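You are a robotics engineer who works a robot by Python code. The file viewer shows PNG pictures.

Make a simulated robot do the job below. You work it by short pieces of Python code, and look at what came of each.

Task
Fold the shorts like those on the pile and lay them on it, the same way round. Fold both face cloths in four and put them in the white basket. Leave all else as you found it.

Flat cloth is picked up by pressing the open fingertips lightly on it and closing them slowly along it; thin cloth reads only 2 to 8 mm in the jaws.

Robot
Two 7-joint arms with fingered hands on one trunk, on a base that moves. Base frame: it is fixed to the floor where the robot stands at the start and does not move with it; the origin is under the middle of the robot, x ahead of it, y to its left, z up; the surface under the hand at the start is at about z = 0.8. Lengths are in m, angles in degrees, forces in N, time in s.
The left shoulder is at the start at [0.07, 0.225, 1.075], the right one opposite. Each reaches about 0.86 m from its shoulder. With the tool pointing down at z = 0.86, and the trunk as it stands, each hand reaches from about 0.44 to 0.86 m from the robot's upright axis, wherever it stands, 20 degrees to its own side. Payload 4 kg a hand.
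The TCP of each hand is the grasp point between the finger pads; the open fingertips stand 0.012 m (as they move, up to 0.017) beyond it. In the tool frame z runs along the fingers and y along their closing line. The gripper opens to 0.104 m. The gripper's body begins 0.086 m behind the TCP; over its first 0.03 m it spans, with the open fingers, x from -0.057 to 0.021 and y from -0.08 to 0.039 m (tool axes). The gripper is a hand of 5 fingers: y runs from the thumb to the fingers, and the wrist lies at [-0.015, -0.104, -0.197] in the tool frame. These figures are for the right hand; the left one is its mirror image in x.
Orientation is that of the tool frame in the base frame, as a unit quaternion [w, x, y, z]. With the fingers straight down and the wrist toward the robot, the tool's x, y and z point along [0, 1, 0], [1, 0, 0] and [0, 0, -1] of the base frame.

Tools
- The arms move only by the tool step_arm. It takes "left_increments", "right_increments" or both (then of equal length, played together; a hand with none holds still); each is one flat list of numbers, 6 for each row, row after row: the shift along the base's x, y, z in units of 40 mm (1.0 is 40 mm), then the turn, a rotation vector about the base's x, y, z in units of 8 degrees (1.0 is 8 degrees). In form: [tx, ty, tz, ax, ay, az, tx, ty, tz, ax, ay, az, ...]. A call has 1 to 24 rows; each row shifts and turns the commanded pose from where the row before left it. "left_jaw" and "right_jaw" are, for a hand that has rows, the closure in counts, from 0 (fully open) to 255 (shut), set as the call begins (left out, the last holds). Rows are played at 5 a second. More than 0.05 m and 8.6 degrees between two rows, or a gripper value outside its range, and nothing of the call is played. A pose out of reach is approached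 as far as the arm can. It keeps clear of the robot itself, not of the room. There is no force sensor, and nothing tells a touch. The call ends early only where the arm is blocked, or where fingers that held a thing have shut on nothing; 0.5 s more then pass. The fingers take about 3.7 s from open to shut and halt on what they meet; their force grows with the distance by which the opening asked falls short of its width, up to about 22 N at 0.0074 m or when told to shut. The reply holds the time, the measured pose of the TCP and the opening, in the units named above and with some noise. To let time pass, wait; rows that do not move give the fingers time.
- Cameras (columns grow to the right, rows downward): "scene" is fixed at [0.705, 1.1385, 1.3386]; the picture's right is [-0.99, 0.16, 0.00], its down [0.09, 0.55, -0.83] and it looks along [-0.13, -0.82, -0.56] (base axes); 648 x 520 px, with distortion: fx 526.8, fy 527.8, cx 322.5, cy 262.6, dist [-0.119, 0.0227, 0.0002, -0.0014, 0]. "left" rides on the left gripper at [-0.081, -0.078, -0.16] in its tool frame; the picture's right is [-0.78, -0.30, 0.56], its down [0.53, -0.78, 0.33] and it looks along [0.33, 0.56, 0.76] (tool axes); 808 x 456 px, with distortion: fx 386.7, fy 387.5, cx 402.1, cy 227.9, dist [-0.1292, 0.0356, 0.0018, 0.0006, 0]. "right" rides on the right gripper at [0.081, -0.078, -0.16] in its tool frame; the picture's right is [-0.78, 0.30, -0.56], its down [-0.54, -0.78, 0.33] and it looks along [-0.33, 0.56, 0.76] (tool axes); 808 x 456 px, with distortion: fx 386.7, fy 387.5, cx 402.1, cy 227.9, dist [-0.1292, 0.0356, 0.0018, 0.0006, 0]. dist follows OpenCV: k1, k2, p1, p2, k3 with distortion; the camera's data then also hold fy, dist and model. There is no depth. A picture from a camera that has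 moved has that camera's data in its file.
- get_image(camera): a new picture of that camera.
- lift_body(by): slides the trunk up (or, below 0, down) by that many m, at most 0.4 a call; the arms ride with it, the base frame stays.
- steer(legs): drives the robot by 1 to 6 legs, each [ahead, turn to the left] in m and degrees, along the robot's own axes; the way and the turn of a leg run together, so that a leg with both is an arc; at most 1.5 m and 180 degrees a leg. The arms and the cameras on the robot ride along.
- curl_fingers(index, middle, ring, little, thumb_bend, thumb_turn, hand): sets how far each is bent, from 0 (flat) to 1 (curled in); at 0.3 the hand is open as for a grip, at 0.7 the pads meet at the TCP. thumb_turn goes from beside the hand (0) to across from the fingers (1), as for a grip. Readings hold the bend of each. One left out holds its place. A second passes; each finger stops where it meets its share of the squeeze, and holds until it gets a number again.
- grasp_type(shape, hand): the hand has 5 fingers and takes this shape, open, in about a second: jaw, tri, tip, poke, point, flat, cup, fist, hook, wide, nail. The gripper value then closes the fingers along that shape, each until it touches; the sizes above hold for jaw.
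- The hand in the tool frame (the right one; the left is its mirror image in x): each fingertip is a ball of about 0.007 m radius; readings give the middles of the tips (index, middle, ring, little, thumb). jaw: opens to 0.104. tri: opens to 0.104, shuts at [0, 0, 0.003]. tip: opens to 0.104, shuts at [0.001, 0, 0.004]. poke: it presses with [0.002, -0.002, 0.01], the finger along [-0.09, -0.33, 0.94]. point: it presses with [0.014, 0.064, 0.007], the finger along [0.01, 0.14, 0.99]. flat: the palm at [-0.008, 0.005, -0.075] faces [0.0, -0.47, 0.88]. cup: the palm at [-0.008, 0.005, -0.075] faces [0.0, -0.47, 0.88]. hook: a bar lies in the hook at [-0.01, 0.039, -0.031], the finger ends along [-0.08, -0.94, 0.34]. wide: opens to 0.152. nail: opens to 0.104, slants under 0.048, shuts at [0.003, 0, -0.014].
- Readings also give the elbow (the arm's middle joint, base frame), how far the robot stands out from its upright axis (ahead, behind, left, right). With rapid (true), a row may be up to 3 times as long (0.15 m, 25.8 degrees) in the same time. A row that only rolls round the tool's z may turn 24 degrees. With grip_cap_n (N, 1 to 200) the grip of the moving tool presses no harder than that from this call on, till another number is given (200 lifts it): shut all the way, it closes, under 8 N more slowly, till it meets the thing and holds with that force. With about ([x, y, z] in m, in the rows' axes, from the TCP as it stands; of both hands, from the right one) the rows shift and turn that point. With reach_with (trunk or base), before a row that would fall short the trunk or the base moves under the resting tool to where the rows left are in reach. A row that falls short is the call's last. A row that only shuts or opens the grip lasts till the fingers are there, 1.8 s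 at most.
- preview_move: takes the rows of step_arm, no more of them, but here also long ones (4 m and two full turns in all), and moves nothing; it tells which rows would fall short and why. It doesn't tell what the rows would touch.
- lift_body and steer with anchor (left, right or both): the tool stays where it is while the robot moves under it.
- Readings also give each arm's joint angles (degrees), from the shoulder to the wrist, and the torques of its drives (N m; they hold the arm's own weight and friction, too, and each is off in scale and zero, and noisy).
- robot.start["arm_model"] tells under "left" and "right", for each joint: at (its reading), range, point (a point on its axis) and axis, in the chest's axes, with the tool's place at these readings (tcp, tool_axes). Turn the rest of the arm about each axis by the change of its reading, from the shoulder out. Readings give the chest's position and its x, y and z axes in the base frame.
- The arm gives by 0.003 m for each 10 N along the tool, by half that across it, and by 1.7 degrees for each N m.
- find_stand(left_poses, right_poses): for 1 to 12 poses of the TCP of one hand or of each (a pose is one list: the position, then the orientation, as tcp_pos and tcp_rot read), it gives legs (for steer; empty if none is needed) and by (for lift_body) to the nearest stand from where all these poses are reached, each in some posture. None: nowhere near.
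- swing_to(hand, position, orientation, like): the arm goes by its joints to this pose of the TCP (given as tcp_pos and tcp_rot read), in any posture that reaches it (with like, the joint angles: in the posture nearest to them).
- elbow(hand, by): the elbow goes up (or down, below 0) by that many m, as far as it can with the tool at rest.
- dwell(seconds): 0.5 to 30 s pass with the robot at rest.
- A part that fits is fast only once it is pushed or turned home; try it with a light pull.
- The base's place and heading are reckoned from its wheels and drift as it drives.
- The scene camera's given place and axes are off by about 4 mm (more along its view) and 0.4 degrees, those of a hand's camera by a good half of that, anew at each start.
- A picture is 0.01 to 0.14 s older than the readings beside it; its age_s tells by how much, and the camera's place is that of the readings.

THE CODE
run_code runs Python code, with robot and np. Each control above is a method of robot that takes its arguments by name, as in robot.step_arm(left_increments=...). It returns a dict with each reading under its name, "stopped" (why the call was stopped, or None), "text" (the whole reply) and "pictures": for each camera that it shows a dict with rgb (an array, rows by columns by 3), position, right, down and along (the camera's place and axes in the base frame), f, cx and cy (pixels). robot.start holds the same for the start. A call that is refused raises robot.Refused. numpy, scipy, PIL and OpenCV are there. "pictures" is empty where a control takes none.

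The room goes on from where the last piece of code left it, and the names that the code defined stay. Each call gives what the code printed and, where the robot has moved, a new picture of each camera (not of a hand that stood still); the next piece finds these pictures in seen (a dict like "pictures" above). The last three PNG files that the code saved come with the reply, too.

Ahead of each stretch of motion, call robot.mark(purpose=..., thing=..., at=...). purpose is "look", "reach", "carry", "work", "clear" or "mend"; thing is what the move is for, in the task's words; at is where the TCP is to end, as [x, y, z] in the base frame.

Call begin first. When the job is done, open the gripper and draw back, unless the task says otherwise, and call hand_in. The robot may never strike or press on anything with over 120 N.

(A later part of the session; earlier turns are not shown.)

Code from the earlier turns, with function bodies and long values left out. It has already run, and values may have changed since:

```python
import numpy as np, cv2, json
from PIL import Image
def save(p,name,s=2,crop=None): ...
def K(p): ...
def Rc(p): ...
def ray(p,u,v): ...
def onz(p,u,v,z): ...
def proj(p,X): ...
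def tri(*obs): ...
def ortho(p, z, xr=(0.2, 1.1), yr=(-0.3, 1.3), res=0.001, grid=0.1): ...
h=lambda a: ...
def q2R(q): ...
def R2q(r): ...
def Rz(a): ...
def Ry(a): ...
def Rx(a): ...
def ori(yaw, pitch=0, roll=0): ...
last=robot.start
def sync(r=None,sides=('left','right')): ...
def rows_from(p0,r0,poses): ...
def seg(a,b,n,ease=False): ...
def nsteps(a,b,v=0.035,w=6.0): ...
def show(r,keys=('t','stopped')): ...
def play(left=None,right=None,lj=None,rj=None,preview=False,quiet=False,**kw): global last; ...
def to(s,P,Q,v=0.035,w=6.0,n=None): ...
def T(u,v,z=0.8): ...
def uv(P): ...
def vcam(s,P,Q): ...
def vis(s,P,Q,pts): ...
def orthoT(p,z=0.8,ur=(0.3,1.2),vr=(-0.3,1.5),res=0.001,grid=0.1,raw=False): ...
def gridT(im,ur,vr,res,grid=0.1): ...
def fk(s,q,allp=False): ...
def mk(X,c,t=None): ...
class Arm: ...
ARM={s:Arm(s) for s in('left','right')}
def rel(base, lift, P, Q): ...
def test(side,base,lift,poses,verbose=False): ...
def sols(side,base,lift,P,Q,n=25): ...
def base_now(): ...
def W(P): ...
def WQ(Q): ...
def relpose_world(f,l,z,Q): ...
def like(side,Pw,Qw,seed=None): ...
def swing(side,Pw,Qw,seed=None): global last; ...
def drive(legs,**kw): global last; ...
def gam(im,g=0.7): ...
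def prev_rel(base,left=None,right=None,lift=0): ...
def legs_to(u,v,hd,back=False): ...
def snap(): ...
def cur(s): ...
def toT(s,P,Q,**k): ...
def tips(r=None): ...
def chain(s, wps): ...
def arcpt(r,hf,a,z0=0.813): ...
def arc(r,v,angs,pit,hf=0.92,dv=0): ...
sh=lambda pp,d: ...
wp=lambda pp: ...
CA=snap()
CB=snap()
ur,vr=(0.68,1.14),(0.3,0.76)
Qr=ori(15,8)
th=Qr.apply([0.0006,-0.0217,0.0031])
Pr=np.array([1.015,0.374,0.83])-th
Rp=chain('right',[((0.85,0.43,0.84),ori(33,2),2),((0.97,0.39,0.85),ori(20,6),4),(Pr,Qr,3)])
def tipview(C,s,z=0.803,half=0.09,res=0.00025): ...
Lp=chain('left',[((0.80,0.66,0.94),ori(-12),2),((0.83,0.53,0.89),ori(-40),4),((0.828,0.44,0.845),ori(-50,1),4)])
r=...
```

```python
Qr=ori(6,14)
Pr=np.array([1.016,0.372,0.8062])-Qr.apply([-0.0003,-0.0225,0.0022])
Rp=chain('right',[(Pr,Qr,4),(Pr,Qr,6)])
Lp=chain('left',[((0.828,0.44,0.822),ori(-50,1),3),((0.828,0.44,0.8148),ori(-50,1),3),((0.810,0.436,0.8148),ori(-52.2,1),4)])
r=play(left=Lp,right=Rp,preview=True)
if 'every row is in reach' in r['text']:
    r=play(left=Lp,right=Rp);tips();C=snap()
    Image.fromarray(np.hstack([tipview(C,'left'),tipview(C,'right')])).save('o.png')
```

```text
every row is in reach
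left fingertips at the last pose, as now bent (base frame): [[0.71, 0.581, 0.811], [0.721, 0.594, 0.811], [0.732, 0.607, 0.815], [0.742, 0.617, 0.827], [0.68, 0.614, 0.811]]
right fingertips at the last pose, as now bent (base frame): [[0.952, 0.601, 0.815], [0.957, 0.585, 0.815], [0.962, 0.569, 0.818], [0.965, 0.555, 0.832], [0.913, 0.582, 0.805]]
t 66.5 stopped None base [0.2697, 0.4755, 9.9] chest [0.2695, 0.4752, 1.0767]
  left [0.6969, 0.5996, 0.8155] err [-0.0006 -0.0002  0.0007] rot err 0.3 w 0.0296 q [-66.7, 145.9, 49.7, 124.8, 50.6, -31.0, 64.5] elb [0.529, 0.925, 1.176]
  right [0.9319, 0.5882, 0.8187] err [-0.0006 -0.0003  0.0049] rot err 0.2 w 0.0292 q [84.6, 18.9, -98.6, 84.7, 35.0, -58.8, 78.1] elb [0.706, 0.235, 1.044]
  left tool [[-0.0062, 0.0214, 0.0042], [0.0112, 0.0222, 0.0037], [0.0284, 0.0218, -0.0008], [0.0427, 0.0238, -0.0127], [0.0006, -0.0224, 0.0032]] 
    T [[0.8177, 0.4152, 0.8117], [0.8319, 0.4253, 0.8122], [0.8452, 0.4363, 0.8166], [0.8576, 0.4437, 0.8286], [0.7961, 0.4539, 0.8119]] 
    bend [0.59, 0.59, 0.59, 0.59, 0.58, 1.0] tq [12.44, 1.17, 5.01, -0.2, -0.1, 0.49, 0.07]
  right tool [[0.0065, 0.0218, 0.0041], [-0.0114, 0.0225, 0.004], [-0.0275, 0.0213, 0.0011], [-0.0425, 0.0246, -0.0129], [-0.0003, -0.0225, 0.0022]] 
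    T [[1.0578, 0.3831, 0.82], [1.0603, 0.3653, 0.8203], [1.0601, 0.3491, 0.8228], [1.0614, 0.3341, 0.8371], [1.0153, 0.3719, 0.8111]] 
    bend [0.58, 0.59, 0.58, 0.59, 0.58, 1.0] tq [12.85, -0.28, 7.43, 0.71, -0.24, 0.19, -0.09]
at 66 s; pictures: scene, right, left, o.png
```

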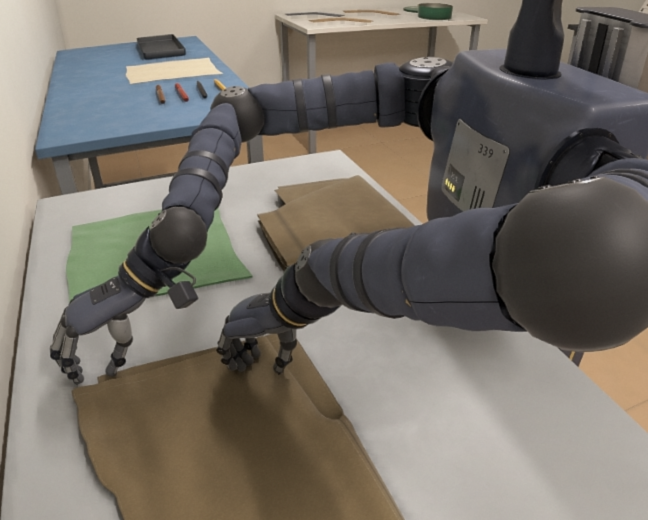

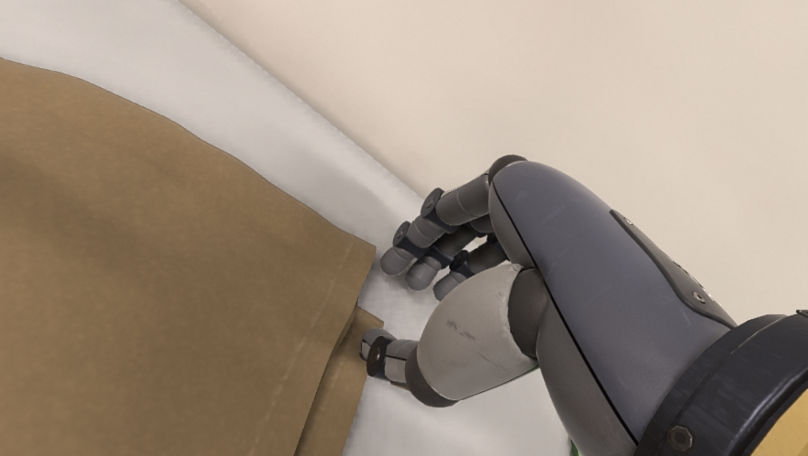

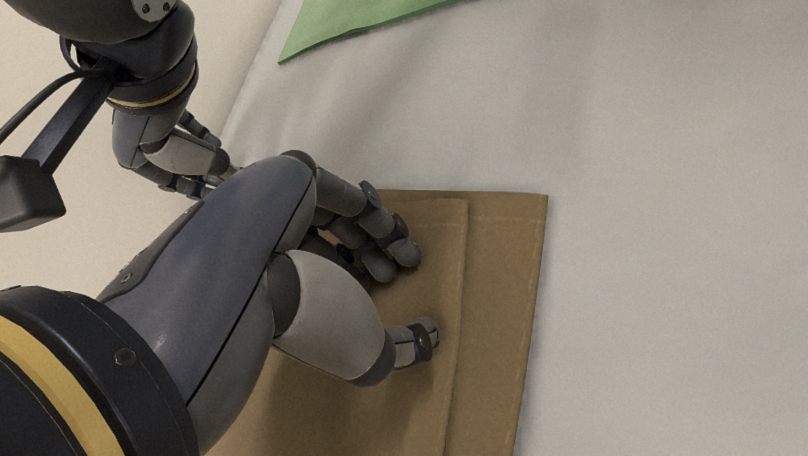

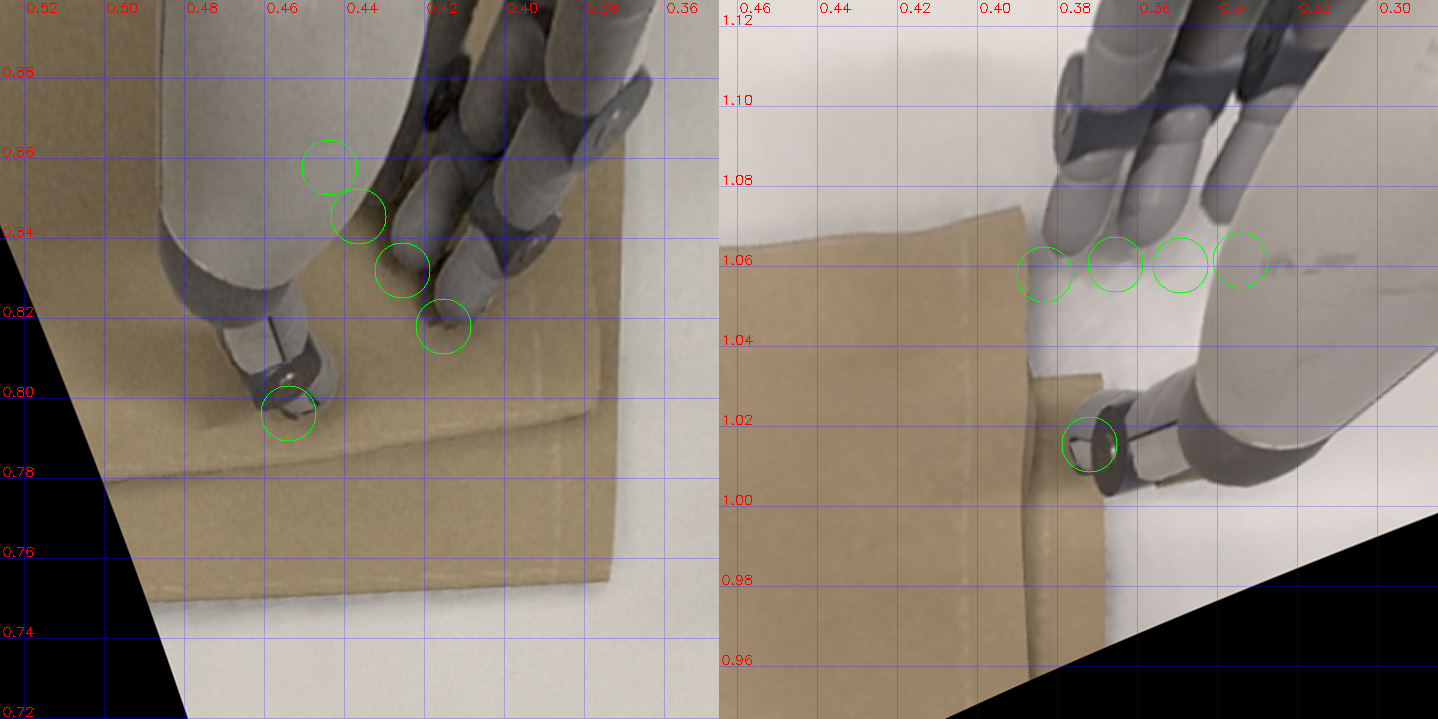

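```python
Lp=chain('left',[((0.810,0.436,0.8125),ori(-52.2,1),2),((0.794,0.433,0.8125),ori(-54.2,1),4)])
r=play(left=Lp,preview=True)
if 'every row is in reach' in r['text']:
    r=play(left=Lp);tips();C=snap()
    Image.fromarray(np.hstack([tipview(C,'left'),tipview(C,'right')])).save('o.png')
```

```text
every row is in reach
left fingertips at the last pose, as now bent (base frame): [[0.694, 0.575, 0.809], [0.706, 0.587, 0.809], [0.717, 0.599, 0.813], [0.728, 0.609, 0.825], [0.667, 0.608, 0.809]]
t 68.1 stopped None base [0.2697, 0.4755, 9.9] chest [0.2694, 0.475, 1.0756]
  left [0.6826, 0.5933, 0.8144] err [ 0.0001 -0.0001  0.0019] rot err 0.2 w 0.0296 q [-65.9, 146.5, 49.0, 127.0, 48.7, -31.0, 65.6] elb [0.529, 0.923, 1.179]
  right [0.9319, 0.5883, 0.8189] err [-0.0006 -0.0002  0.0051] rot err 0.2 w 0.0289 q [84.7, 19.0, -98.5, 84.7, 35.2, -58.8, 78.1] elb [0.706, 0.235, 1.043]
  left tool [[-0.0062, 0.0214, 0.0042], [0.0112, 0.0222, 0.0037], [0.0284, 0.0218, -0.0008], [0.0427, 0.0238, -0.0127], [-0.0007, -0.0219, 0.0024]] 
    T [[0.8016, 0.4118, 0.8105], [0.8162, 0.4214, 0.8111], [0.8299, 0.4318, 0.8157], [0.8425, 0.4387, 0.8276], [0.7807, 0.4502, 0.8116]] 
    bend [0.59, 0.59, 0.59, 0.59, 0.59, 1.0] tq [11.09, 2.01, 3.8, 1.96, 0.2, 0.44, 0.15]
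  right tool [[0.0065, 0.0218, 0.0041], [-0.0114, 0.0225, 0.004], [-0.0275, 0.0213, 0.0011], [-0.0425, 0.0246, -0.0129], [-0.0003, -0.0225, 0.0022]] 
    T [[1.0579, 0.3832, 0.8202], [1.0603, 0.3654, 0.8205], [1.0601, 0.3492, 0.823], [1.0614, 0.3342, 0.8373], [1.0153, 0.372, 0.8113]] 
    bend [0.58, 0.59, 0.58, 0.59, 0.59, 1.0] tq [12.02, 0.16, 7.34, 0.86, -0.23, -0.06, -0.12]
at 68 s; pictures: scene, left, o.png
```

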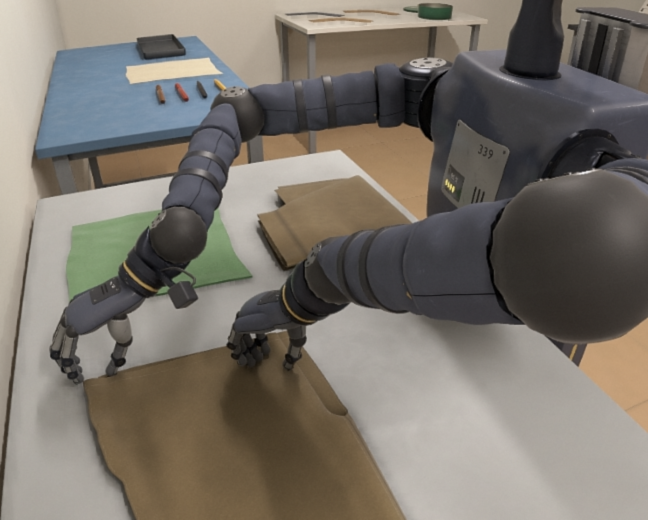

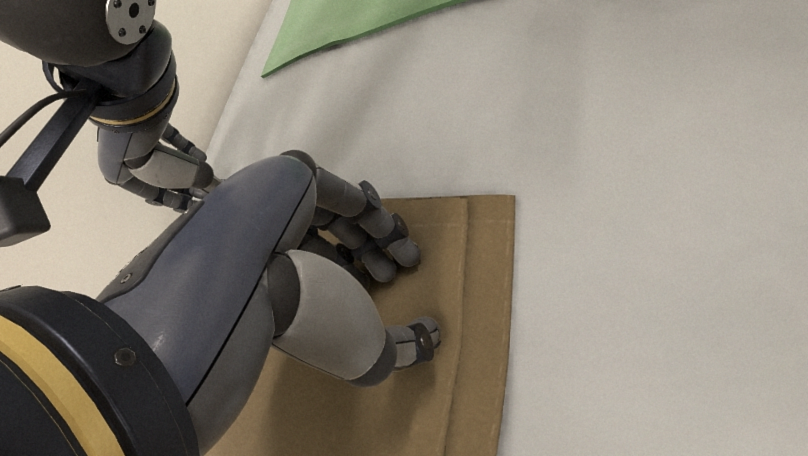

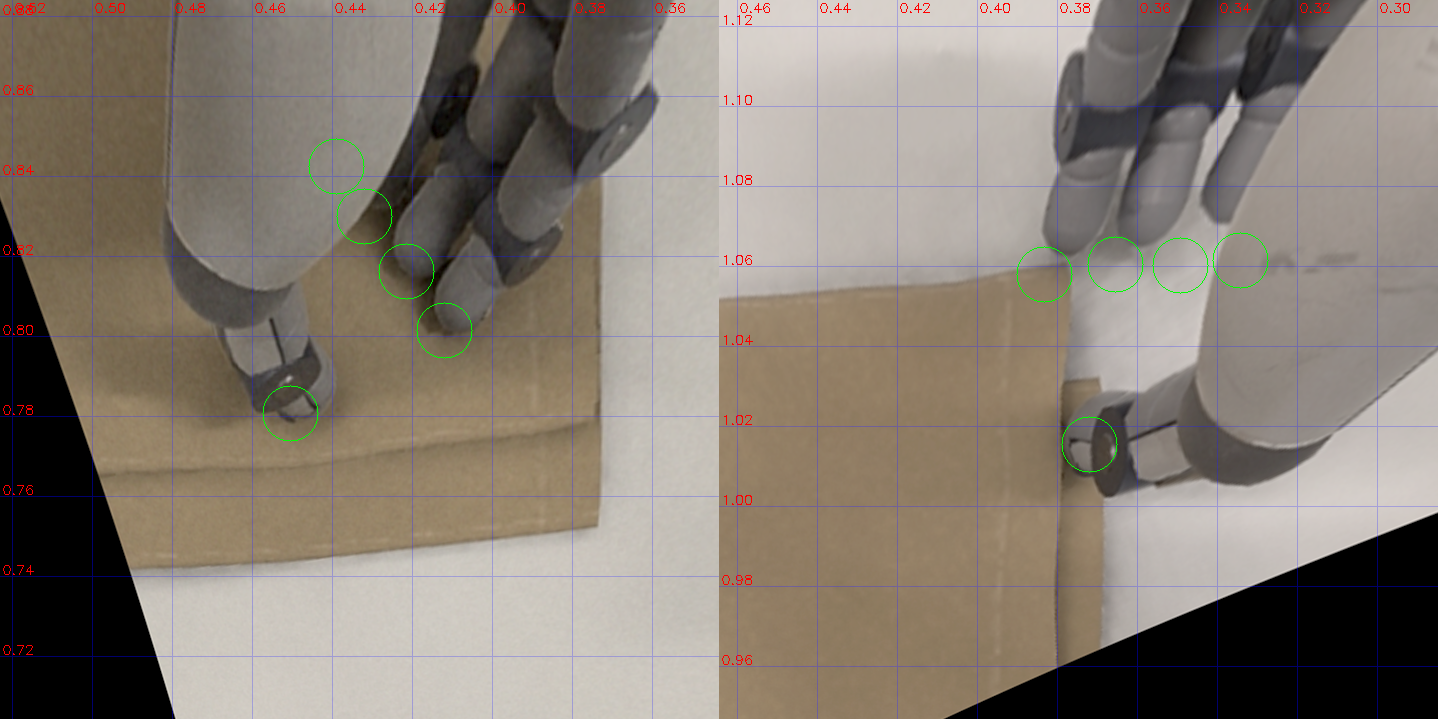

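```python
Lp=chain('left',[((0.772,0.434,0.8128),ori(-55,1),5)])
r=play(left=Lp,preview=True)
if 'every row is in reach' in r['text']:
    r=play(left=Lp);C=snap()
    Image.fromarray(np.hstack([tipview(C,'left'),tipview(C,'right')])).save('o.png')
    ur,vr=(0.68,1.14),(0.3,0.76)
    Image.fromarray(np.hstack([gam(orthoT(C[c],0.804,ur,vr,0.0006,0.05)) for c in('scene','right')])).save('o2.png')
```

```text
every row is in reach
left fingertips at the last pose, as now bent (base frame): [[0.672, 0.571, 0.809], [0.685, 0.583, 0.809], [0.696, 0.595, 0.813], [0.707, 0.604, 0.825], [0.645, 0.604, 0.809]]
t 69.6 stopped None base [0.2697, 0.4755, 9.9] chest [0.2694, 0.4752, 1.0753]
  left [0.6612, 0.589, 0.8148] err [ 0.0004 -0.0007  0.002 ] rot err 0.5 w 0.0286 q [-66.3, 145.7, 49.5, 131.1, 44.9, -33.8, 69.2] elb [0.527, 0.926, 1.177]
  right [0.9319, 0.5885, 0.8193] err [-0.0006 -0.      0.0055] rot err 0.2 w 0.0275 q [84.7, 19.0, -98.5, 84.7, 35.2, -58.9, 78.0] elb [0.706, 0.235, 1.043]
at 70 s; pictures: scene, left, o.png, o2.png
```

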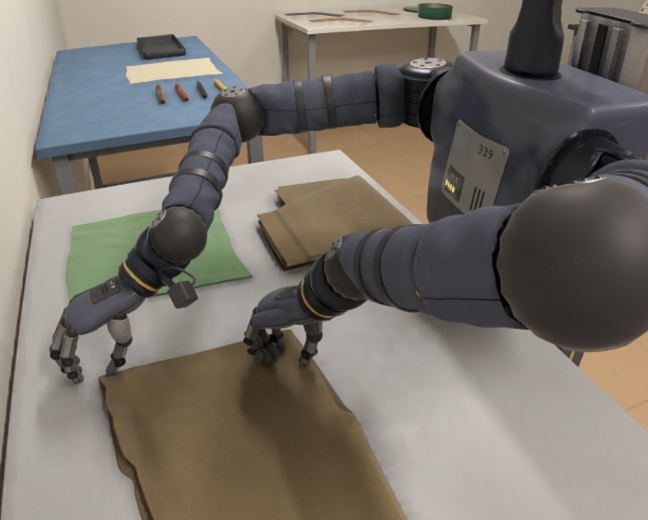

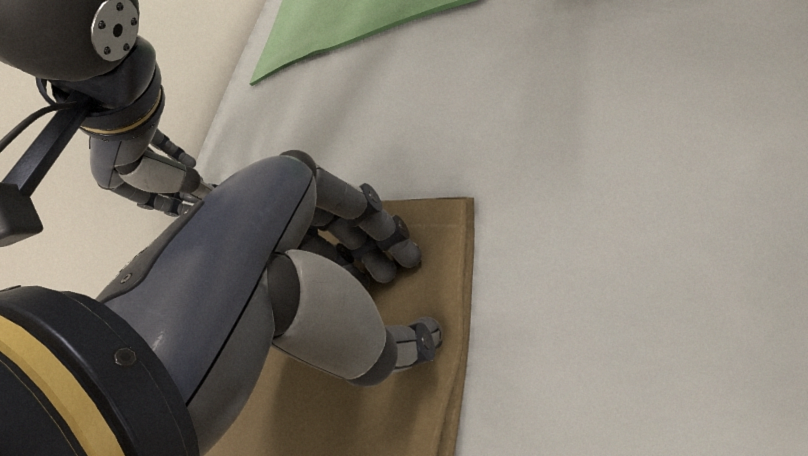

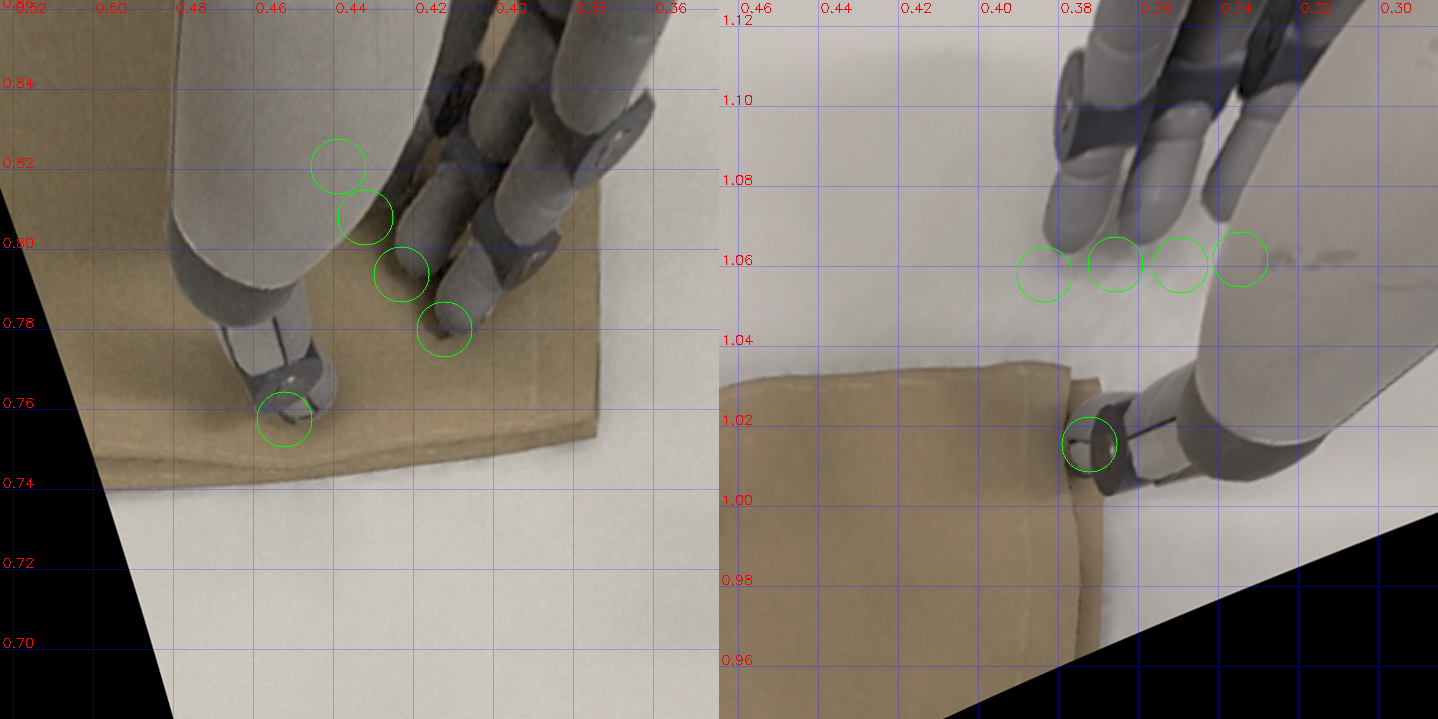

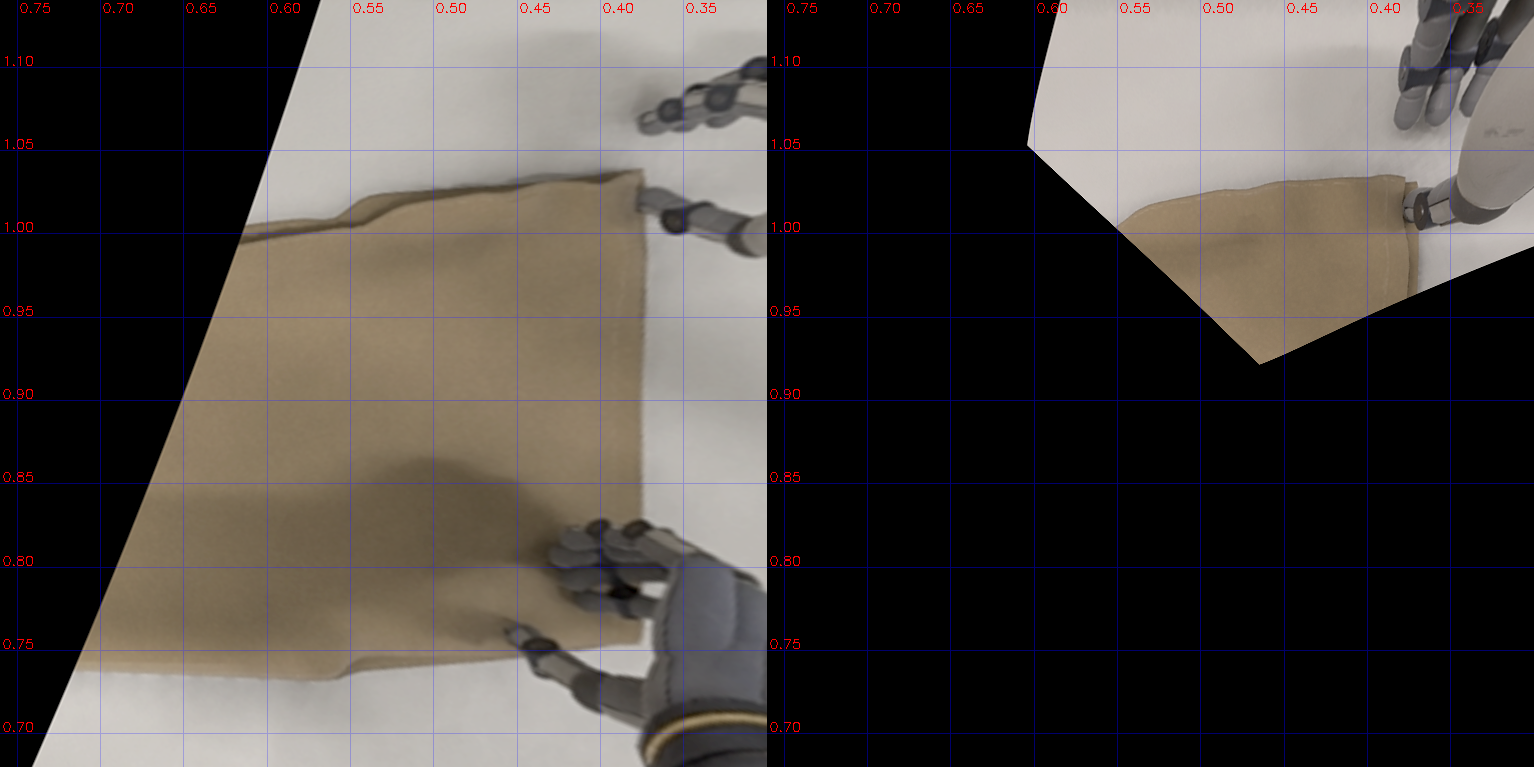

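```python
robot.mark(purpose='reach',thing='shorts: crosswise fold line at the crotch',at=list(T(0.972,0.578,0.86)))
Lp=chain('left',[((0.774,0.436,0.835),ori(-54,0),2),((0.83,0.52,0.97),ori(-15),7)])
Rp=chain('right',[((1.036,0.374,0.84),ori(8,12),2),((0.975,0.25,0.92),ori(60),7)])
r=play(left=Lp,right=Rp,preview=True)
if 'every row is in reach' in r['text']:
    r=play(left=Lp,right=Rp,lj=140,rj=140)
    r=drive([[0,30]])
    print(like('left',W((0.765,0.578,0.93)),WQ(ori(90))))
```

```text
every row is in reach
left fingertips at the last pose, as now bent (base frame): [[0.72, 0.679, 0.965], [0.72, 0.696, 0.966], [0.722, 0.713, 0.97], [0.725, 0.727, 0.982], [0.676, 0.686, 0.967]]
right fingertips at the last pose, as now bent (base frame): [[0.9, 0.476, 0.916], [0.916, 0.471, 0.916], [0.932, 0.466, 0.919], [0.946, 0.463, 0.933], [0.892, 0.432, 0.917]]
t 72.0 stopped None base [0.2697, 0.4755, 9.9] chest [0.2705, 0.4757, 1.076]
  left [0.6987, 0.6856, 0.97] err [-0.0003 -0.0005  0.    ] rot err 0.2 w 0.0479 q [-39.6, 136.9, 52.5, 129.6, 80.6, -54.7, 75.0] elb [0.4289, 0.949, 1.263]
  right [0.8981, 0.4531, 0.9202] err [-0.0005 -0.0004  0.0002] rot err 0.2 w 0.0466 q [94.4, 40.2, -89.5, 81.7, 107.2, -59.4, -24.4] elb [0.674, 0.118, 1.096]
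t 74.3 stopped None base [0.2665, 0.4775, 41.0] chest [0.2697, 0.4756, 1.076]
  left [0.5299, 0.8757, 0.9698] err [0. 0. 0.] rot err 0.0 w 0.0479 q [-39.6, 136.9, 52.4, 129.6, 80.5, -54.6, 74.9] elb [0.163, 0.964, 1.262]
  right [0.8207, 0.778, 0.9205] err [0. 0. 0.] rot err 0.0 w 0.0466 q [94.3, 40.2, -89.4, 81.6, 107.1, -59.5, -24.3] elb [0.799, 0.375, 1.096]
 base T [ 0.3628  0.4091 28.6   ]
([125.1, -8.8, -113.2, 94.6, 108.2, -95.8, 151.9], np.float64(1.7448625098846388e-16), np.float64(14.16842850302968))
at 74 s; pictures: scene, right, left
```

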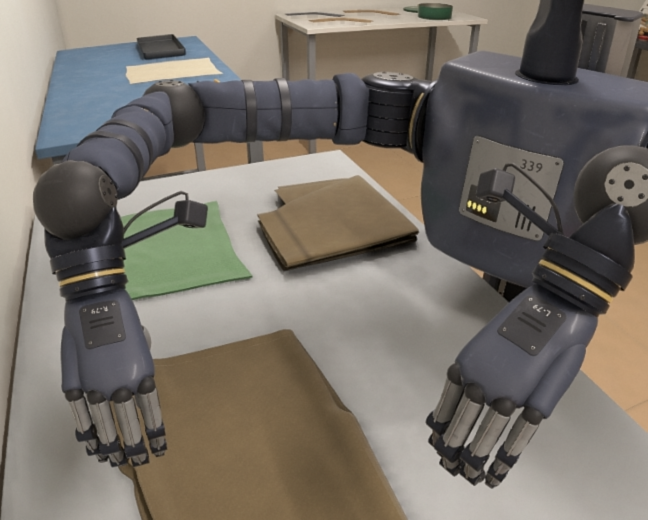

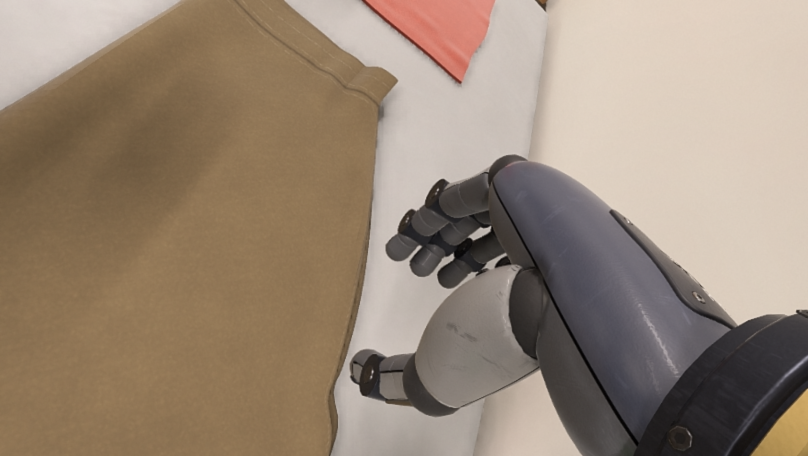

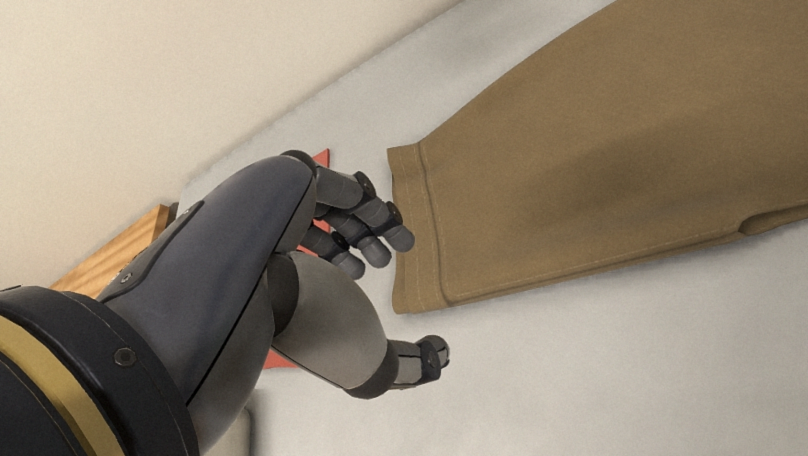

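```python
C=snap()
ur,vr=(0.65,1.12),(0.3,0.95)
Image.fromarray(np.hstack([gam(orthoT(C[c],0.805,ur,vr,0.0007,0.05)) for c in('left','right')])).save('o.png')
Image.fromarray(gam(orthoT(C['scene'],0.805,ur,vr,0.0007,0.05))).save('o2.png')
robot.mark(purpose='reach',thing='shorts: crosswise fold line at the crotch',at=list(T(0.765,0.578,0.93)))
try:
    r=swing('left',W((0.763,0.578,0.93)),WQ(ori(90)))
except robot.Refused as e: print(e)
```

```text
like [125.3, -8.7, -113.3, 95.1, 108.4, -95.6, 152.2] 2.925610764199547e-16 14.260846237068368
it found no way there; nothing moved
at 74 s; pictures: scene, o.png, o2.png
```

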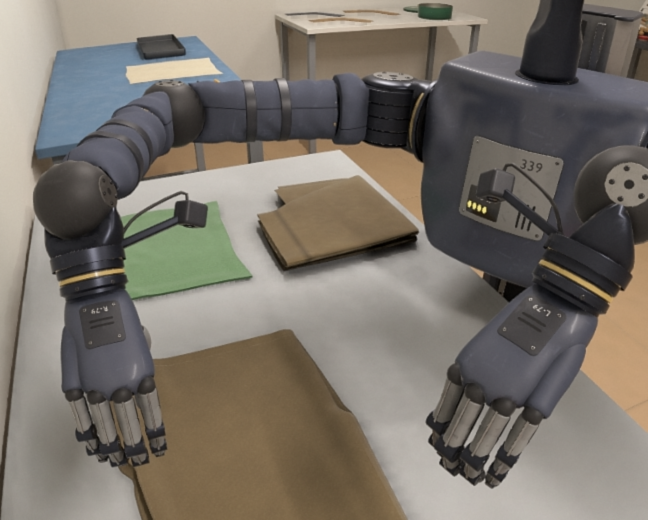

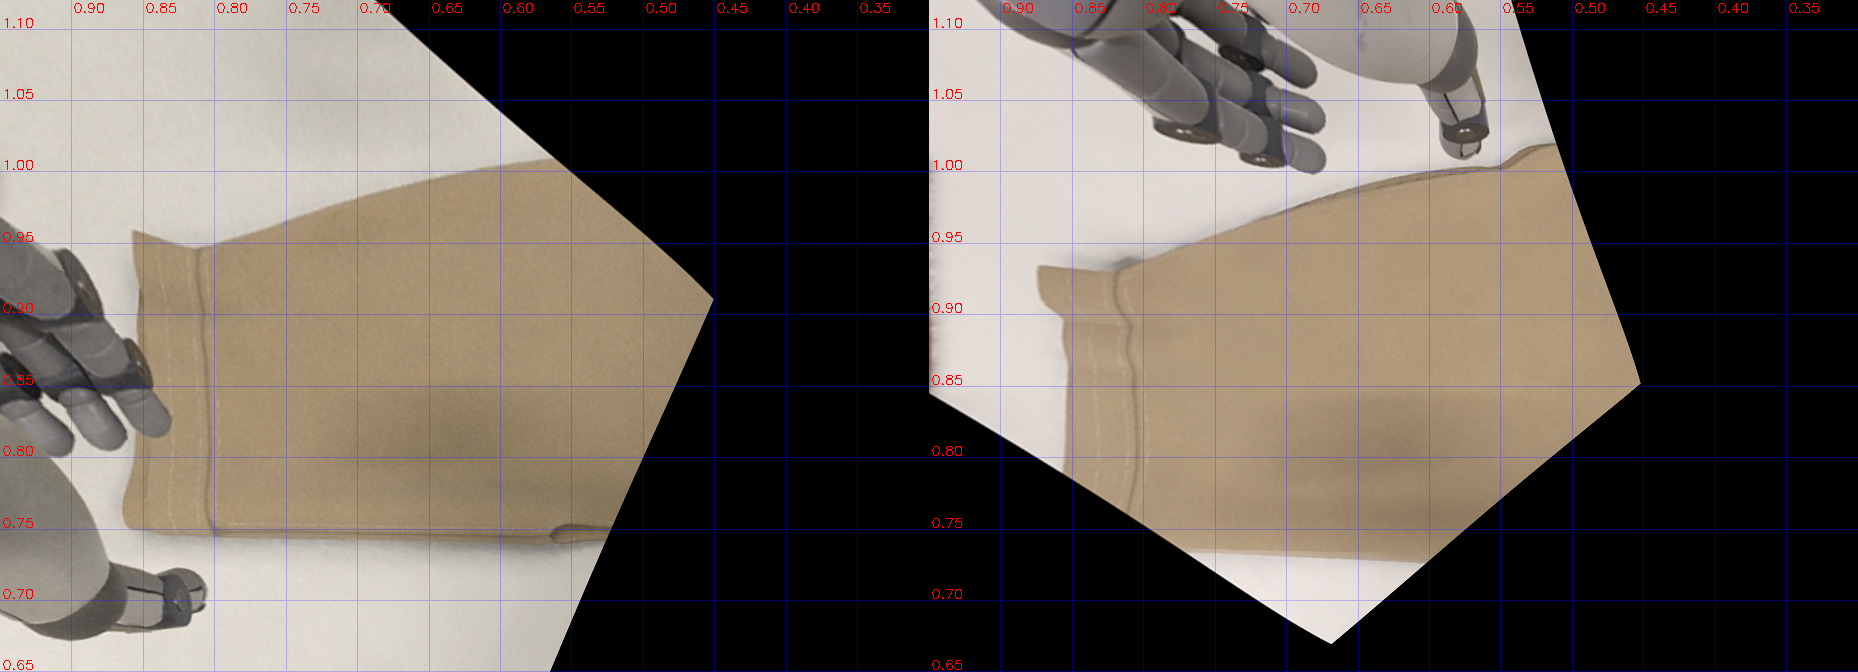

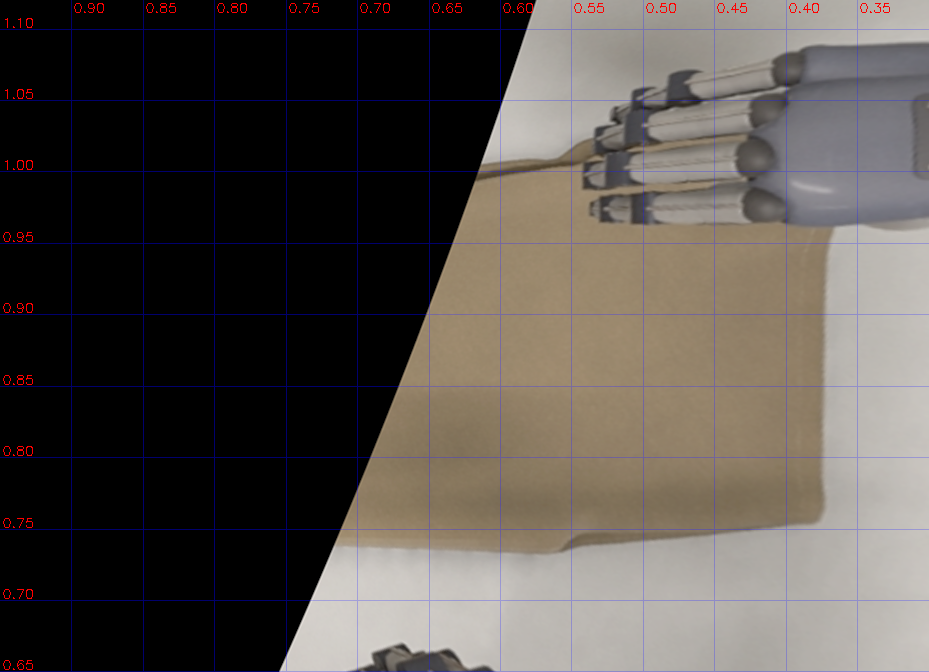

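```python
def sweep(side,q0,q1,n=16):
    A=ARM[side];ps=[];eb=[]
    for t in np.linspace(0,1,n):
        p,o,pts,_,_=A.fk(np.radians(np.array(q0)*(1-t)+np.array(q1)*t));ps.append(p);eb.append(np.r_[pts[3],pts[5]])
    ps=np.array(ps);eb=np.array(eb);a,b=ps[0],ps[-1];d=b-a
    t=np.clip((ps-a)@d/max(d@d,1e-9),0,1);dev=np.linalg.norm(ps-a-t[:,None]*d,axis=1).max()
    sink=min(a[2],b[2])-ps[:,2].min()
    return dev,sink,eb[:,2].min()+1.075,np.linalg.norm(np.diff(ps,axis=0),axis=1).sum(),ps
q0=last['left_joint angles'];A=ARM['left'];out=[]
for f in(0.4,0.46,0.52,0.6):
 for l in(0.05,0.15,0.25,0.35):
  for z in(0.95,1.05):
   for yaw in(-15,15,45):
    for seed in([65,50,-65,95,50,-75,50],[110,30,-90,110,90,-80,90]):
     q,err,mg,pts=A.ik(np.array([f,l,z-1.075]),ori(yaw).as_matrix(),np.radians(seed),30)
     if err<0.002 and mg>8 and q[1]<np.radians(65):
        dev,sink,ez,Ln,_=sweep('left',q0,np.degrees(q))
        out.append((round(max(dev/0.2,sink/0.05),2),round(dev,3),round(sink,3),round(ez,2),round(Ln,2),(f,l,z,yaw),np.degrees(q).round().tolist()))
out.sort()
for o in out[:12]:print(o)
print(sweep('left',q0,[125.3,-8.7,-113.3,95.1,108.4,-95.6,152.2])[:4])
for qa in([-23.6,104.4,34.7,116.5,84.4,-63.1,38.6],[22.1,113.4,-13.1,144.0,81.1,-53.4,54.7]):
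    print(sweep('left',qa,[125.3,-8.7,-113.3,95.1,108.4,-95.6,152.2])[:4],sweep('left',qa,[105,25,-90,115,85,-80,95])[:4])
```

```text
(np.float64(0.66), np.float64(0.131), np.float64(0.033), np.float64(1.07), np.float64(0.53), (0.52, 0.35, 0.95, 45), [108.0, 64.0, -98.0, 115.0, 63.0, -97.0, 92.0])
(np.float64(0.67), np.float64(0.134), np.float64(0.028), np.float64(1.06), np.float64(0.53), (0.52, 0.35, 0.95, 45), [98.0, 64.0, -87.0, 115.0, 61.0, -100.0, 90.0])
(np.float64(0.67), np.float64(0.135), np.float64(0.0), np.float64(1.07), np.float64(0.56), (0.52, 0.35, 1.05, 45), [124.0, 60.0, -101.0, 108.0, 74.0, -102.0, 85.0])
(np.float64(0.68), np.float64(0.136), np.float64(0.0), np.float64(1.07), np.float64(0.56), (0.52, 0.35, 1.05, 45), [120.0, 60.0, -96.0, 108.0, 72.0, -104.0, 85.0])
(np.float64(0.73), np.float64(0.146), np.float64(0.034), np.float64(1.06), np.float64(0.5), (0.46, 0.25, 0.95, 45), [119.0, 52.0, -108.0, 128.0, 74.0, -101.0, 116.0])
(np.float64(0.74), np.float64(0.148), np.float64(0.035), np.float64(1.06), np.float64(0.5), (0.46, 0.25, 0.95, 45), [116.0, 53.0, -104.0, 128.0, 73.0, -103.0, 115.0])
(np.float64(0.75), np.float64(0.149), np.float64(0.0), np.float64(1.07), np.float64(0.47), (0.46, 0.25, 1.05, 15), [123.0, 61.0, -92.0, 125.0, 82.0, -95.0, 75.0])
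(np.float64(0.75), np.float64(0.151), np.float64(0.0), np.float64(1.07), np.float64(0.47), (0.46, 0.25, 1.05, 15), [118.0, 61.0, -86.0, 125.0, 81.0, -97.0, 75.0])
(np.float64(0.75), np.float64(0.151), np.float64(0.0), np.float64(1.07), np.float64(0.51), (0.46, 0.25, 1.05, 45), [134.0, 50.0, -107.0, 120.0, 87.0, -104.0, 107.0])
(np.float64(0.76), np.float64(0.151), np.float64(0.0), np.float64(1.07), np.float64(0.51), (0.46, 0.25, 1.05, 45), [133.0, 50.0, -106.0, 120.0, 87.0, -105.0, 107.0])
(np.float64(0.76), np.float64(0.151), np.float64(0.014), np.float64(1.06), np.float64(0.46), (0.46, 0.25, 0.95, 15), [95.0, 65.0, -80.0, 133.0, 65.0, -94.0, 80.0])
(np.float64(0.86), np.float64(0.172), np.float64(0.007), np.float64(1.04), np.float64(0.49), (0.52, 0.25, 0.95, -15), [80.0, 65.0, -65.0, 118.0, 72.0, -77.0, 37.0])
(np.float64(0.22584949847699767), np.float64(0.008874850053037453), np.float64(0.9682940206240721), np.float64(0.7824293585496165))
(np.float64(0.06793479134146034), np.float64(0.027690675885705396), np.float64(0.9381388457085031), np.float64(0.6522608666022796)) (np.float64(0.055694116382166294), np.float64(0.029367799635905495), np.float64(0.9711075250423484), np.float64(0.4835871661952724))
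(np.float64(0.03769971101646247), np.float64(0.009677982980098254), np.float64(1.0157752301892407), np.float64(0.4247402003832477)) (np.float64(0.04348428864745831), np.float64(0.00726536982869766), np.float64(1.0264472041180013), np.float64(0.3508921651008238))
at 74 s; pictures: none, as the robot has not moved
```

```python
done=False
for f,l,z,yaw in((0.46,0.08,1.0,55),(0.46,0.14,1.0,50),(0.46,0.2,1.0,45)):
    Pw,Qw=relpose_world(f,l,z,ori(yaw));q,err,mg=like('left',Pw,Qw,[110,30,-90,110,90,-80,90]);s_=sweep('left',q0,q)
    print(uv(Pw),q,np.round(s_[:4],3),'min z',s_[4][:,2].min()+1.075)
    if s_[0]<0.19:
        try:
            r=swing('left',Pw,Qw,[110,30,-90,110,90,-80,90]);done=True;break
        except robot.Refused as e: print(e)
if done:
    Lp=chain('left',[((0.76,0.61,0.93),ori(88),4),((0.764,0.578,0.845),ori(90,1.3),4)])
    Rp=chain('right',[((0.970,0.578,0.845),ori(90,1),8)])
    r=play(left=Lp,right=Rp,preview=True)
```

```text
[0.7284 0.6996 1.    ] [133.0, 15.1, -113.5, 109.3, 101.9, -96.8, 136.5] [0.224 0.009 1.018 0.626] min z 0.9599851256235153
[0.6997 0.7522 1.    ] [131.7, 28.1, -112.5, 117.6, 94.0, -98.0, 129.5] [0.217 0.013 1.034 0.566] min z 0.9553768914731753
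[0.671  0.8049 1.    ] [129.2, 42.1, -109.9, 123.6, 85.8, -100.0, 118.8] [0.17  0.017 1.054 0.518] min z 0.9513212726995417
like [129.2, 42.1, -109.9, 123.6, 85.8, -100.0, 118.8] 1.720341158700974e-16 15.015221424387395
t 81.3 stopped None base [0.2665, 0.4774, 41.0] chest [0.2699, 0.4752, 1.0754]
  left [0.483, 0.9301, 0.9998] err [ 0.0005 -0.0001 -0.0002] rot err 0.2 w 0.0479 q [129.4, 42.1, -110.1, 123.4, 86.0, -99.8, 118.6] elb [0.193, 0.981, 1.234]
  right [0.8211, 0.7773, 0.9201] err [ 0.0004 -0.0007 -0.0004] rot err 0.0 w 0.0466 q [94.6, 40.2, -89.7, 81.6, 107.3, -59.4, -24.3] elb [0.799, 0.375, 1.097]
every row is in reach
left fingertips at the last pose, as now bent (base frame): [[0.621, 0.759, 0.842], [0.605, 0.757, 0.842], [0.588, 0.753, 0.846], [0.574, 0.752, 0.858], [0.629, 0.697, 0.841]]
right fingertips at the last pose, as now bent (base frame): [[0.811, 0.803, 0.841], [0.828, 0.805, 0.841], [0.844, 0.81, 0.844], [0.857, 0.814, 0.858], [0.83, 0.742, 0.84]]
at 81 s; pictures: scene, left
```

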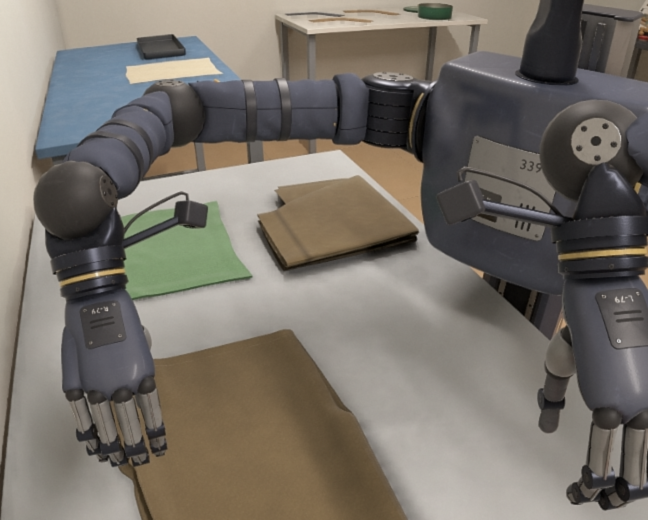

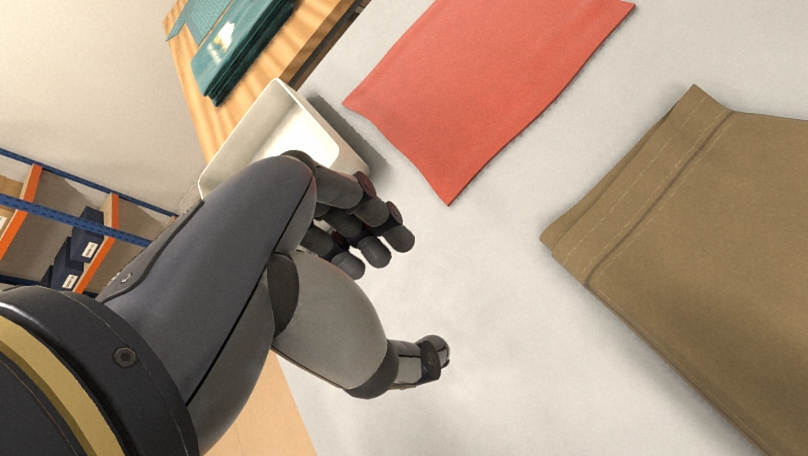

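```python
QL,QR=ori(90,1.5,-4),ori(90,1,4)
Lp=chain('left',[((0.745,0.62,0.93),ori(87,0,-4),6),((0.763,0.578,0.84),QL,5)])
Rp=chain('right',[((0.972,0.578,0.84),QR,11)])
r=play(left=Lp,right=Rp,preview=True)
if 'every row is in reach' in r['text']:
    r=play(left=Lp,right=Rp);tips();C=snap()
    Image.fromarray(np.hstack([tipview(C,'left',0.805),tipview(C,'right',0.805)])).save('o.png')
```

```text
every row is in reach
left fingertips at the last pose, as now bent (base frame): [[0.621, 0.759, 0.837], [0.604, 0.756, 0.836], [0.587, 0.753, 0.839], [0.572, 0.751, 0.85], [0.628, 0.697, 0.836]]
right fingertips at the last pose, as now bent (base frame): [[0.812, 0.803, 0.837], [0.829, 0.806, 0.835], [0.846, 0.81, 0.837], [0.86, 0.815, 0.85], [0.832, 0.743, 0.835]]
t 84.4 stopped None base [0.2665, 0.4774, 41.0] chest [0.2702, 0.4751, 1.0764]
  left [0.6218, 0.7277, 0.8396] err [ 0.0007 -0.0007 -0.0004] rot err 0.3 w 0.0479 q [99.5, -5.8, -105.8, 98.2, 83.0, -108.0, 164.3] elb [0.453, 0.863, 1.125]
  right [0.8256, 0.7731, 0.8399] err [ 0.0004 -0.0001 -0.0001] rot err 0.2 w 0.0466 q [85.5, 40.4, -90.3, 78.7, 108.4, -53.5, -29.5] elb [0.799, 0.374, 1.056]
  left tool [[-0.0064, 0.0297, 0.0039], [0.0115, 0.0308, 0.0042], [0.0276, 0.0316, 0.0003], [0.0421, 0.0331, -0.0121], [-0.0006, -0.0318, 0.0028]] 
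    T [[0.7702, 0.607, 0.8368], [0.7524, 0.6081, 0.8353], [0.736, 0.6088, 0.838], [0.7207, 0.61, 0.8493], [0.7644, 0.5455, 0.8361]] 
    bend [0.52, 0.52, 0.52, 0.52, 0.51, 1.0] tq [14.9, 2.08, 5.74, -0.44, -0.28, -0.62, 0.04]
  right tool [[0.0053, 0.0312, 0.0051], [-0.0114, 0.0296, 0.0035], [-0.0279, 0.031, 0.0012], [-0.0425, 0.0329, -0.0135], [0.0009, -0.0312, 0.0036]] 
    T [[0.9667, 0.609, 0.8356], [0.9834, 0.6075, 0.8361], [1.0001, 0.6089, 0.8373], [1.0156, 0.6106, 0.851], [0.9713, 0.5466, 0.8359]] 
    bend [0.52, 0.52, 0.52, 0.52, 0.53, 1.0] tq [14.08, -0.12, 11.82, 0.68, 0.53, 0.77, -0.1]
at 84 s; pictures: scene, right, left, o.png
```

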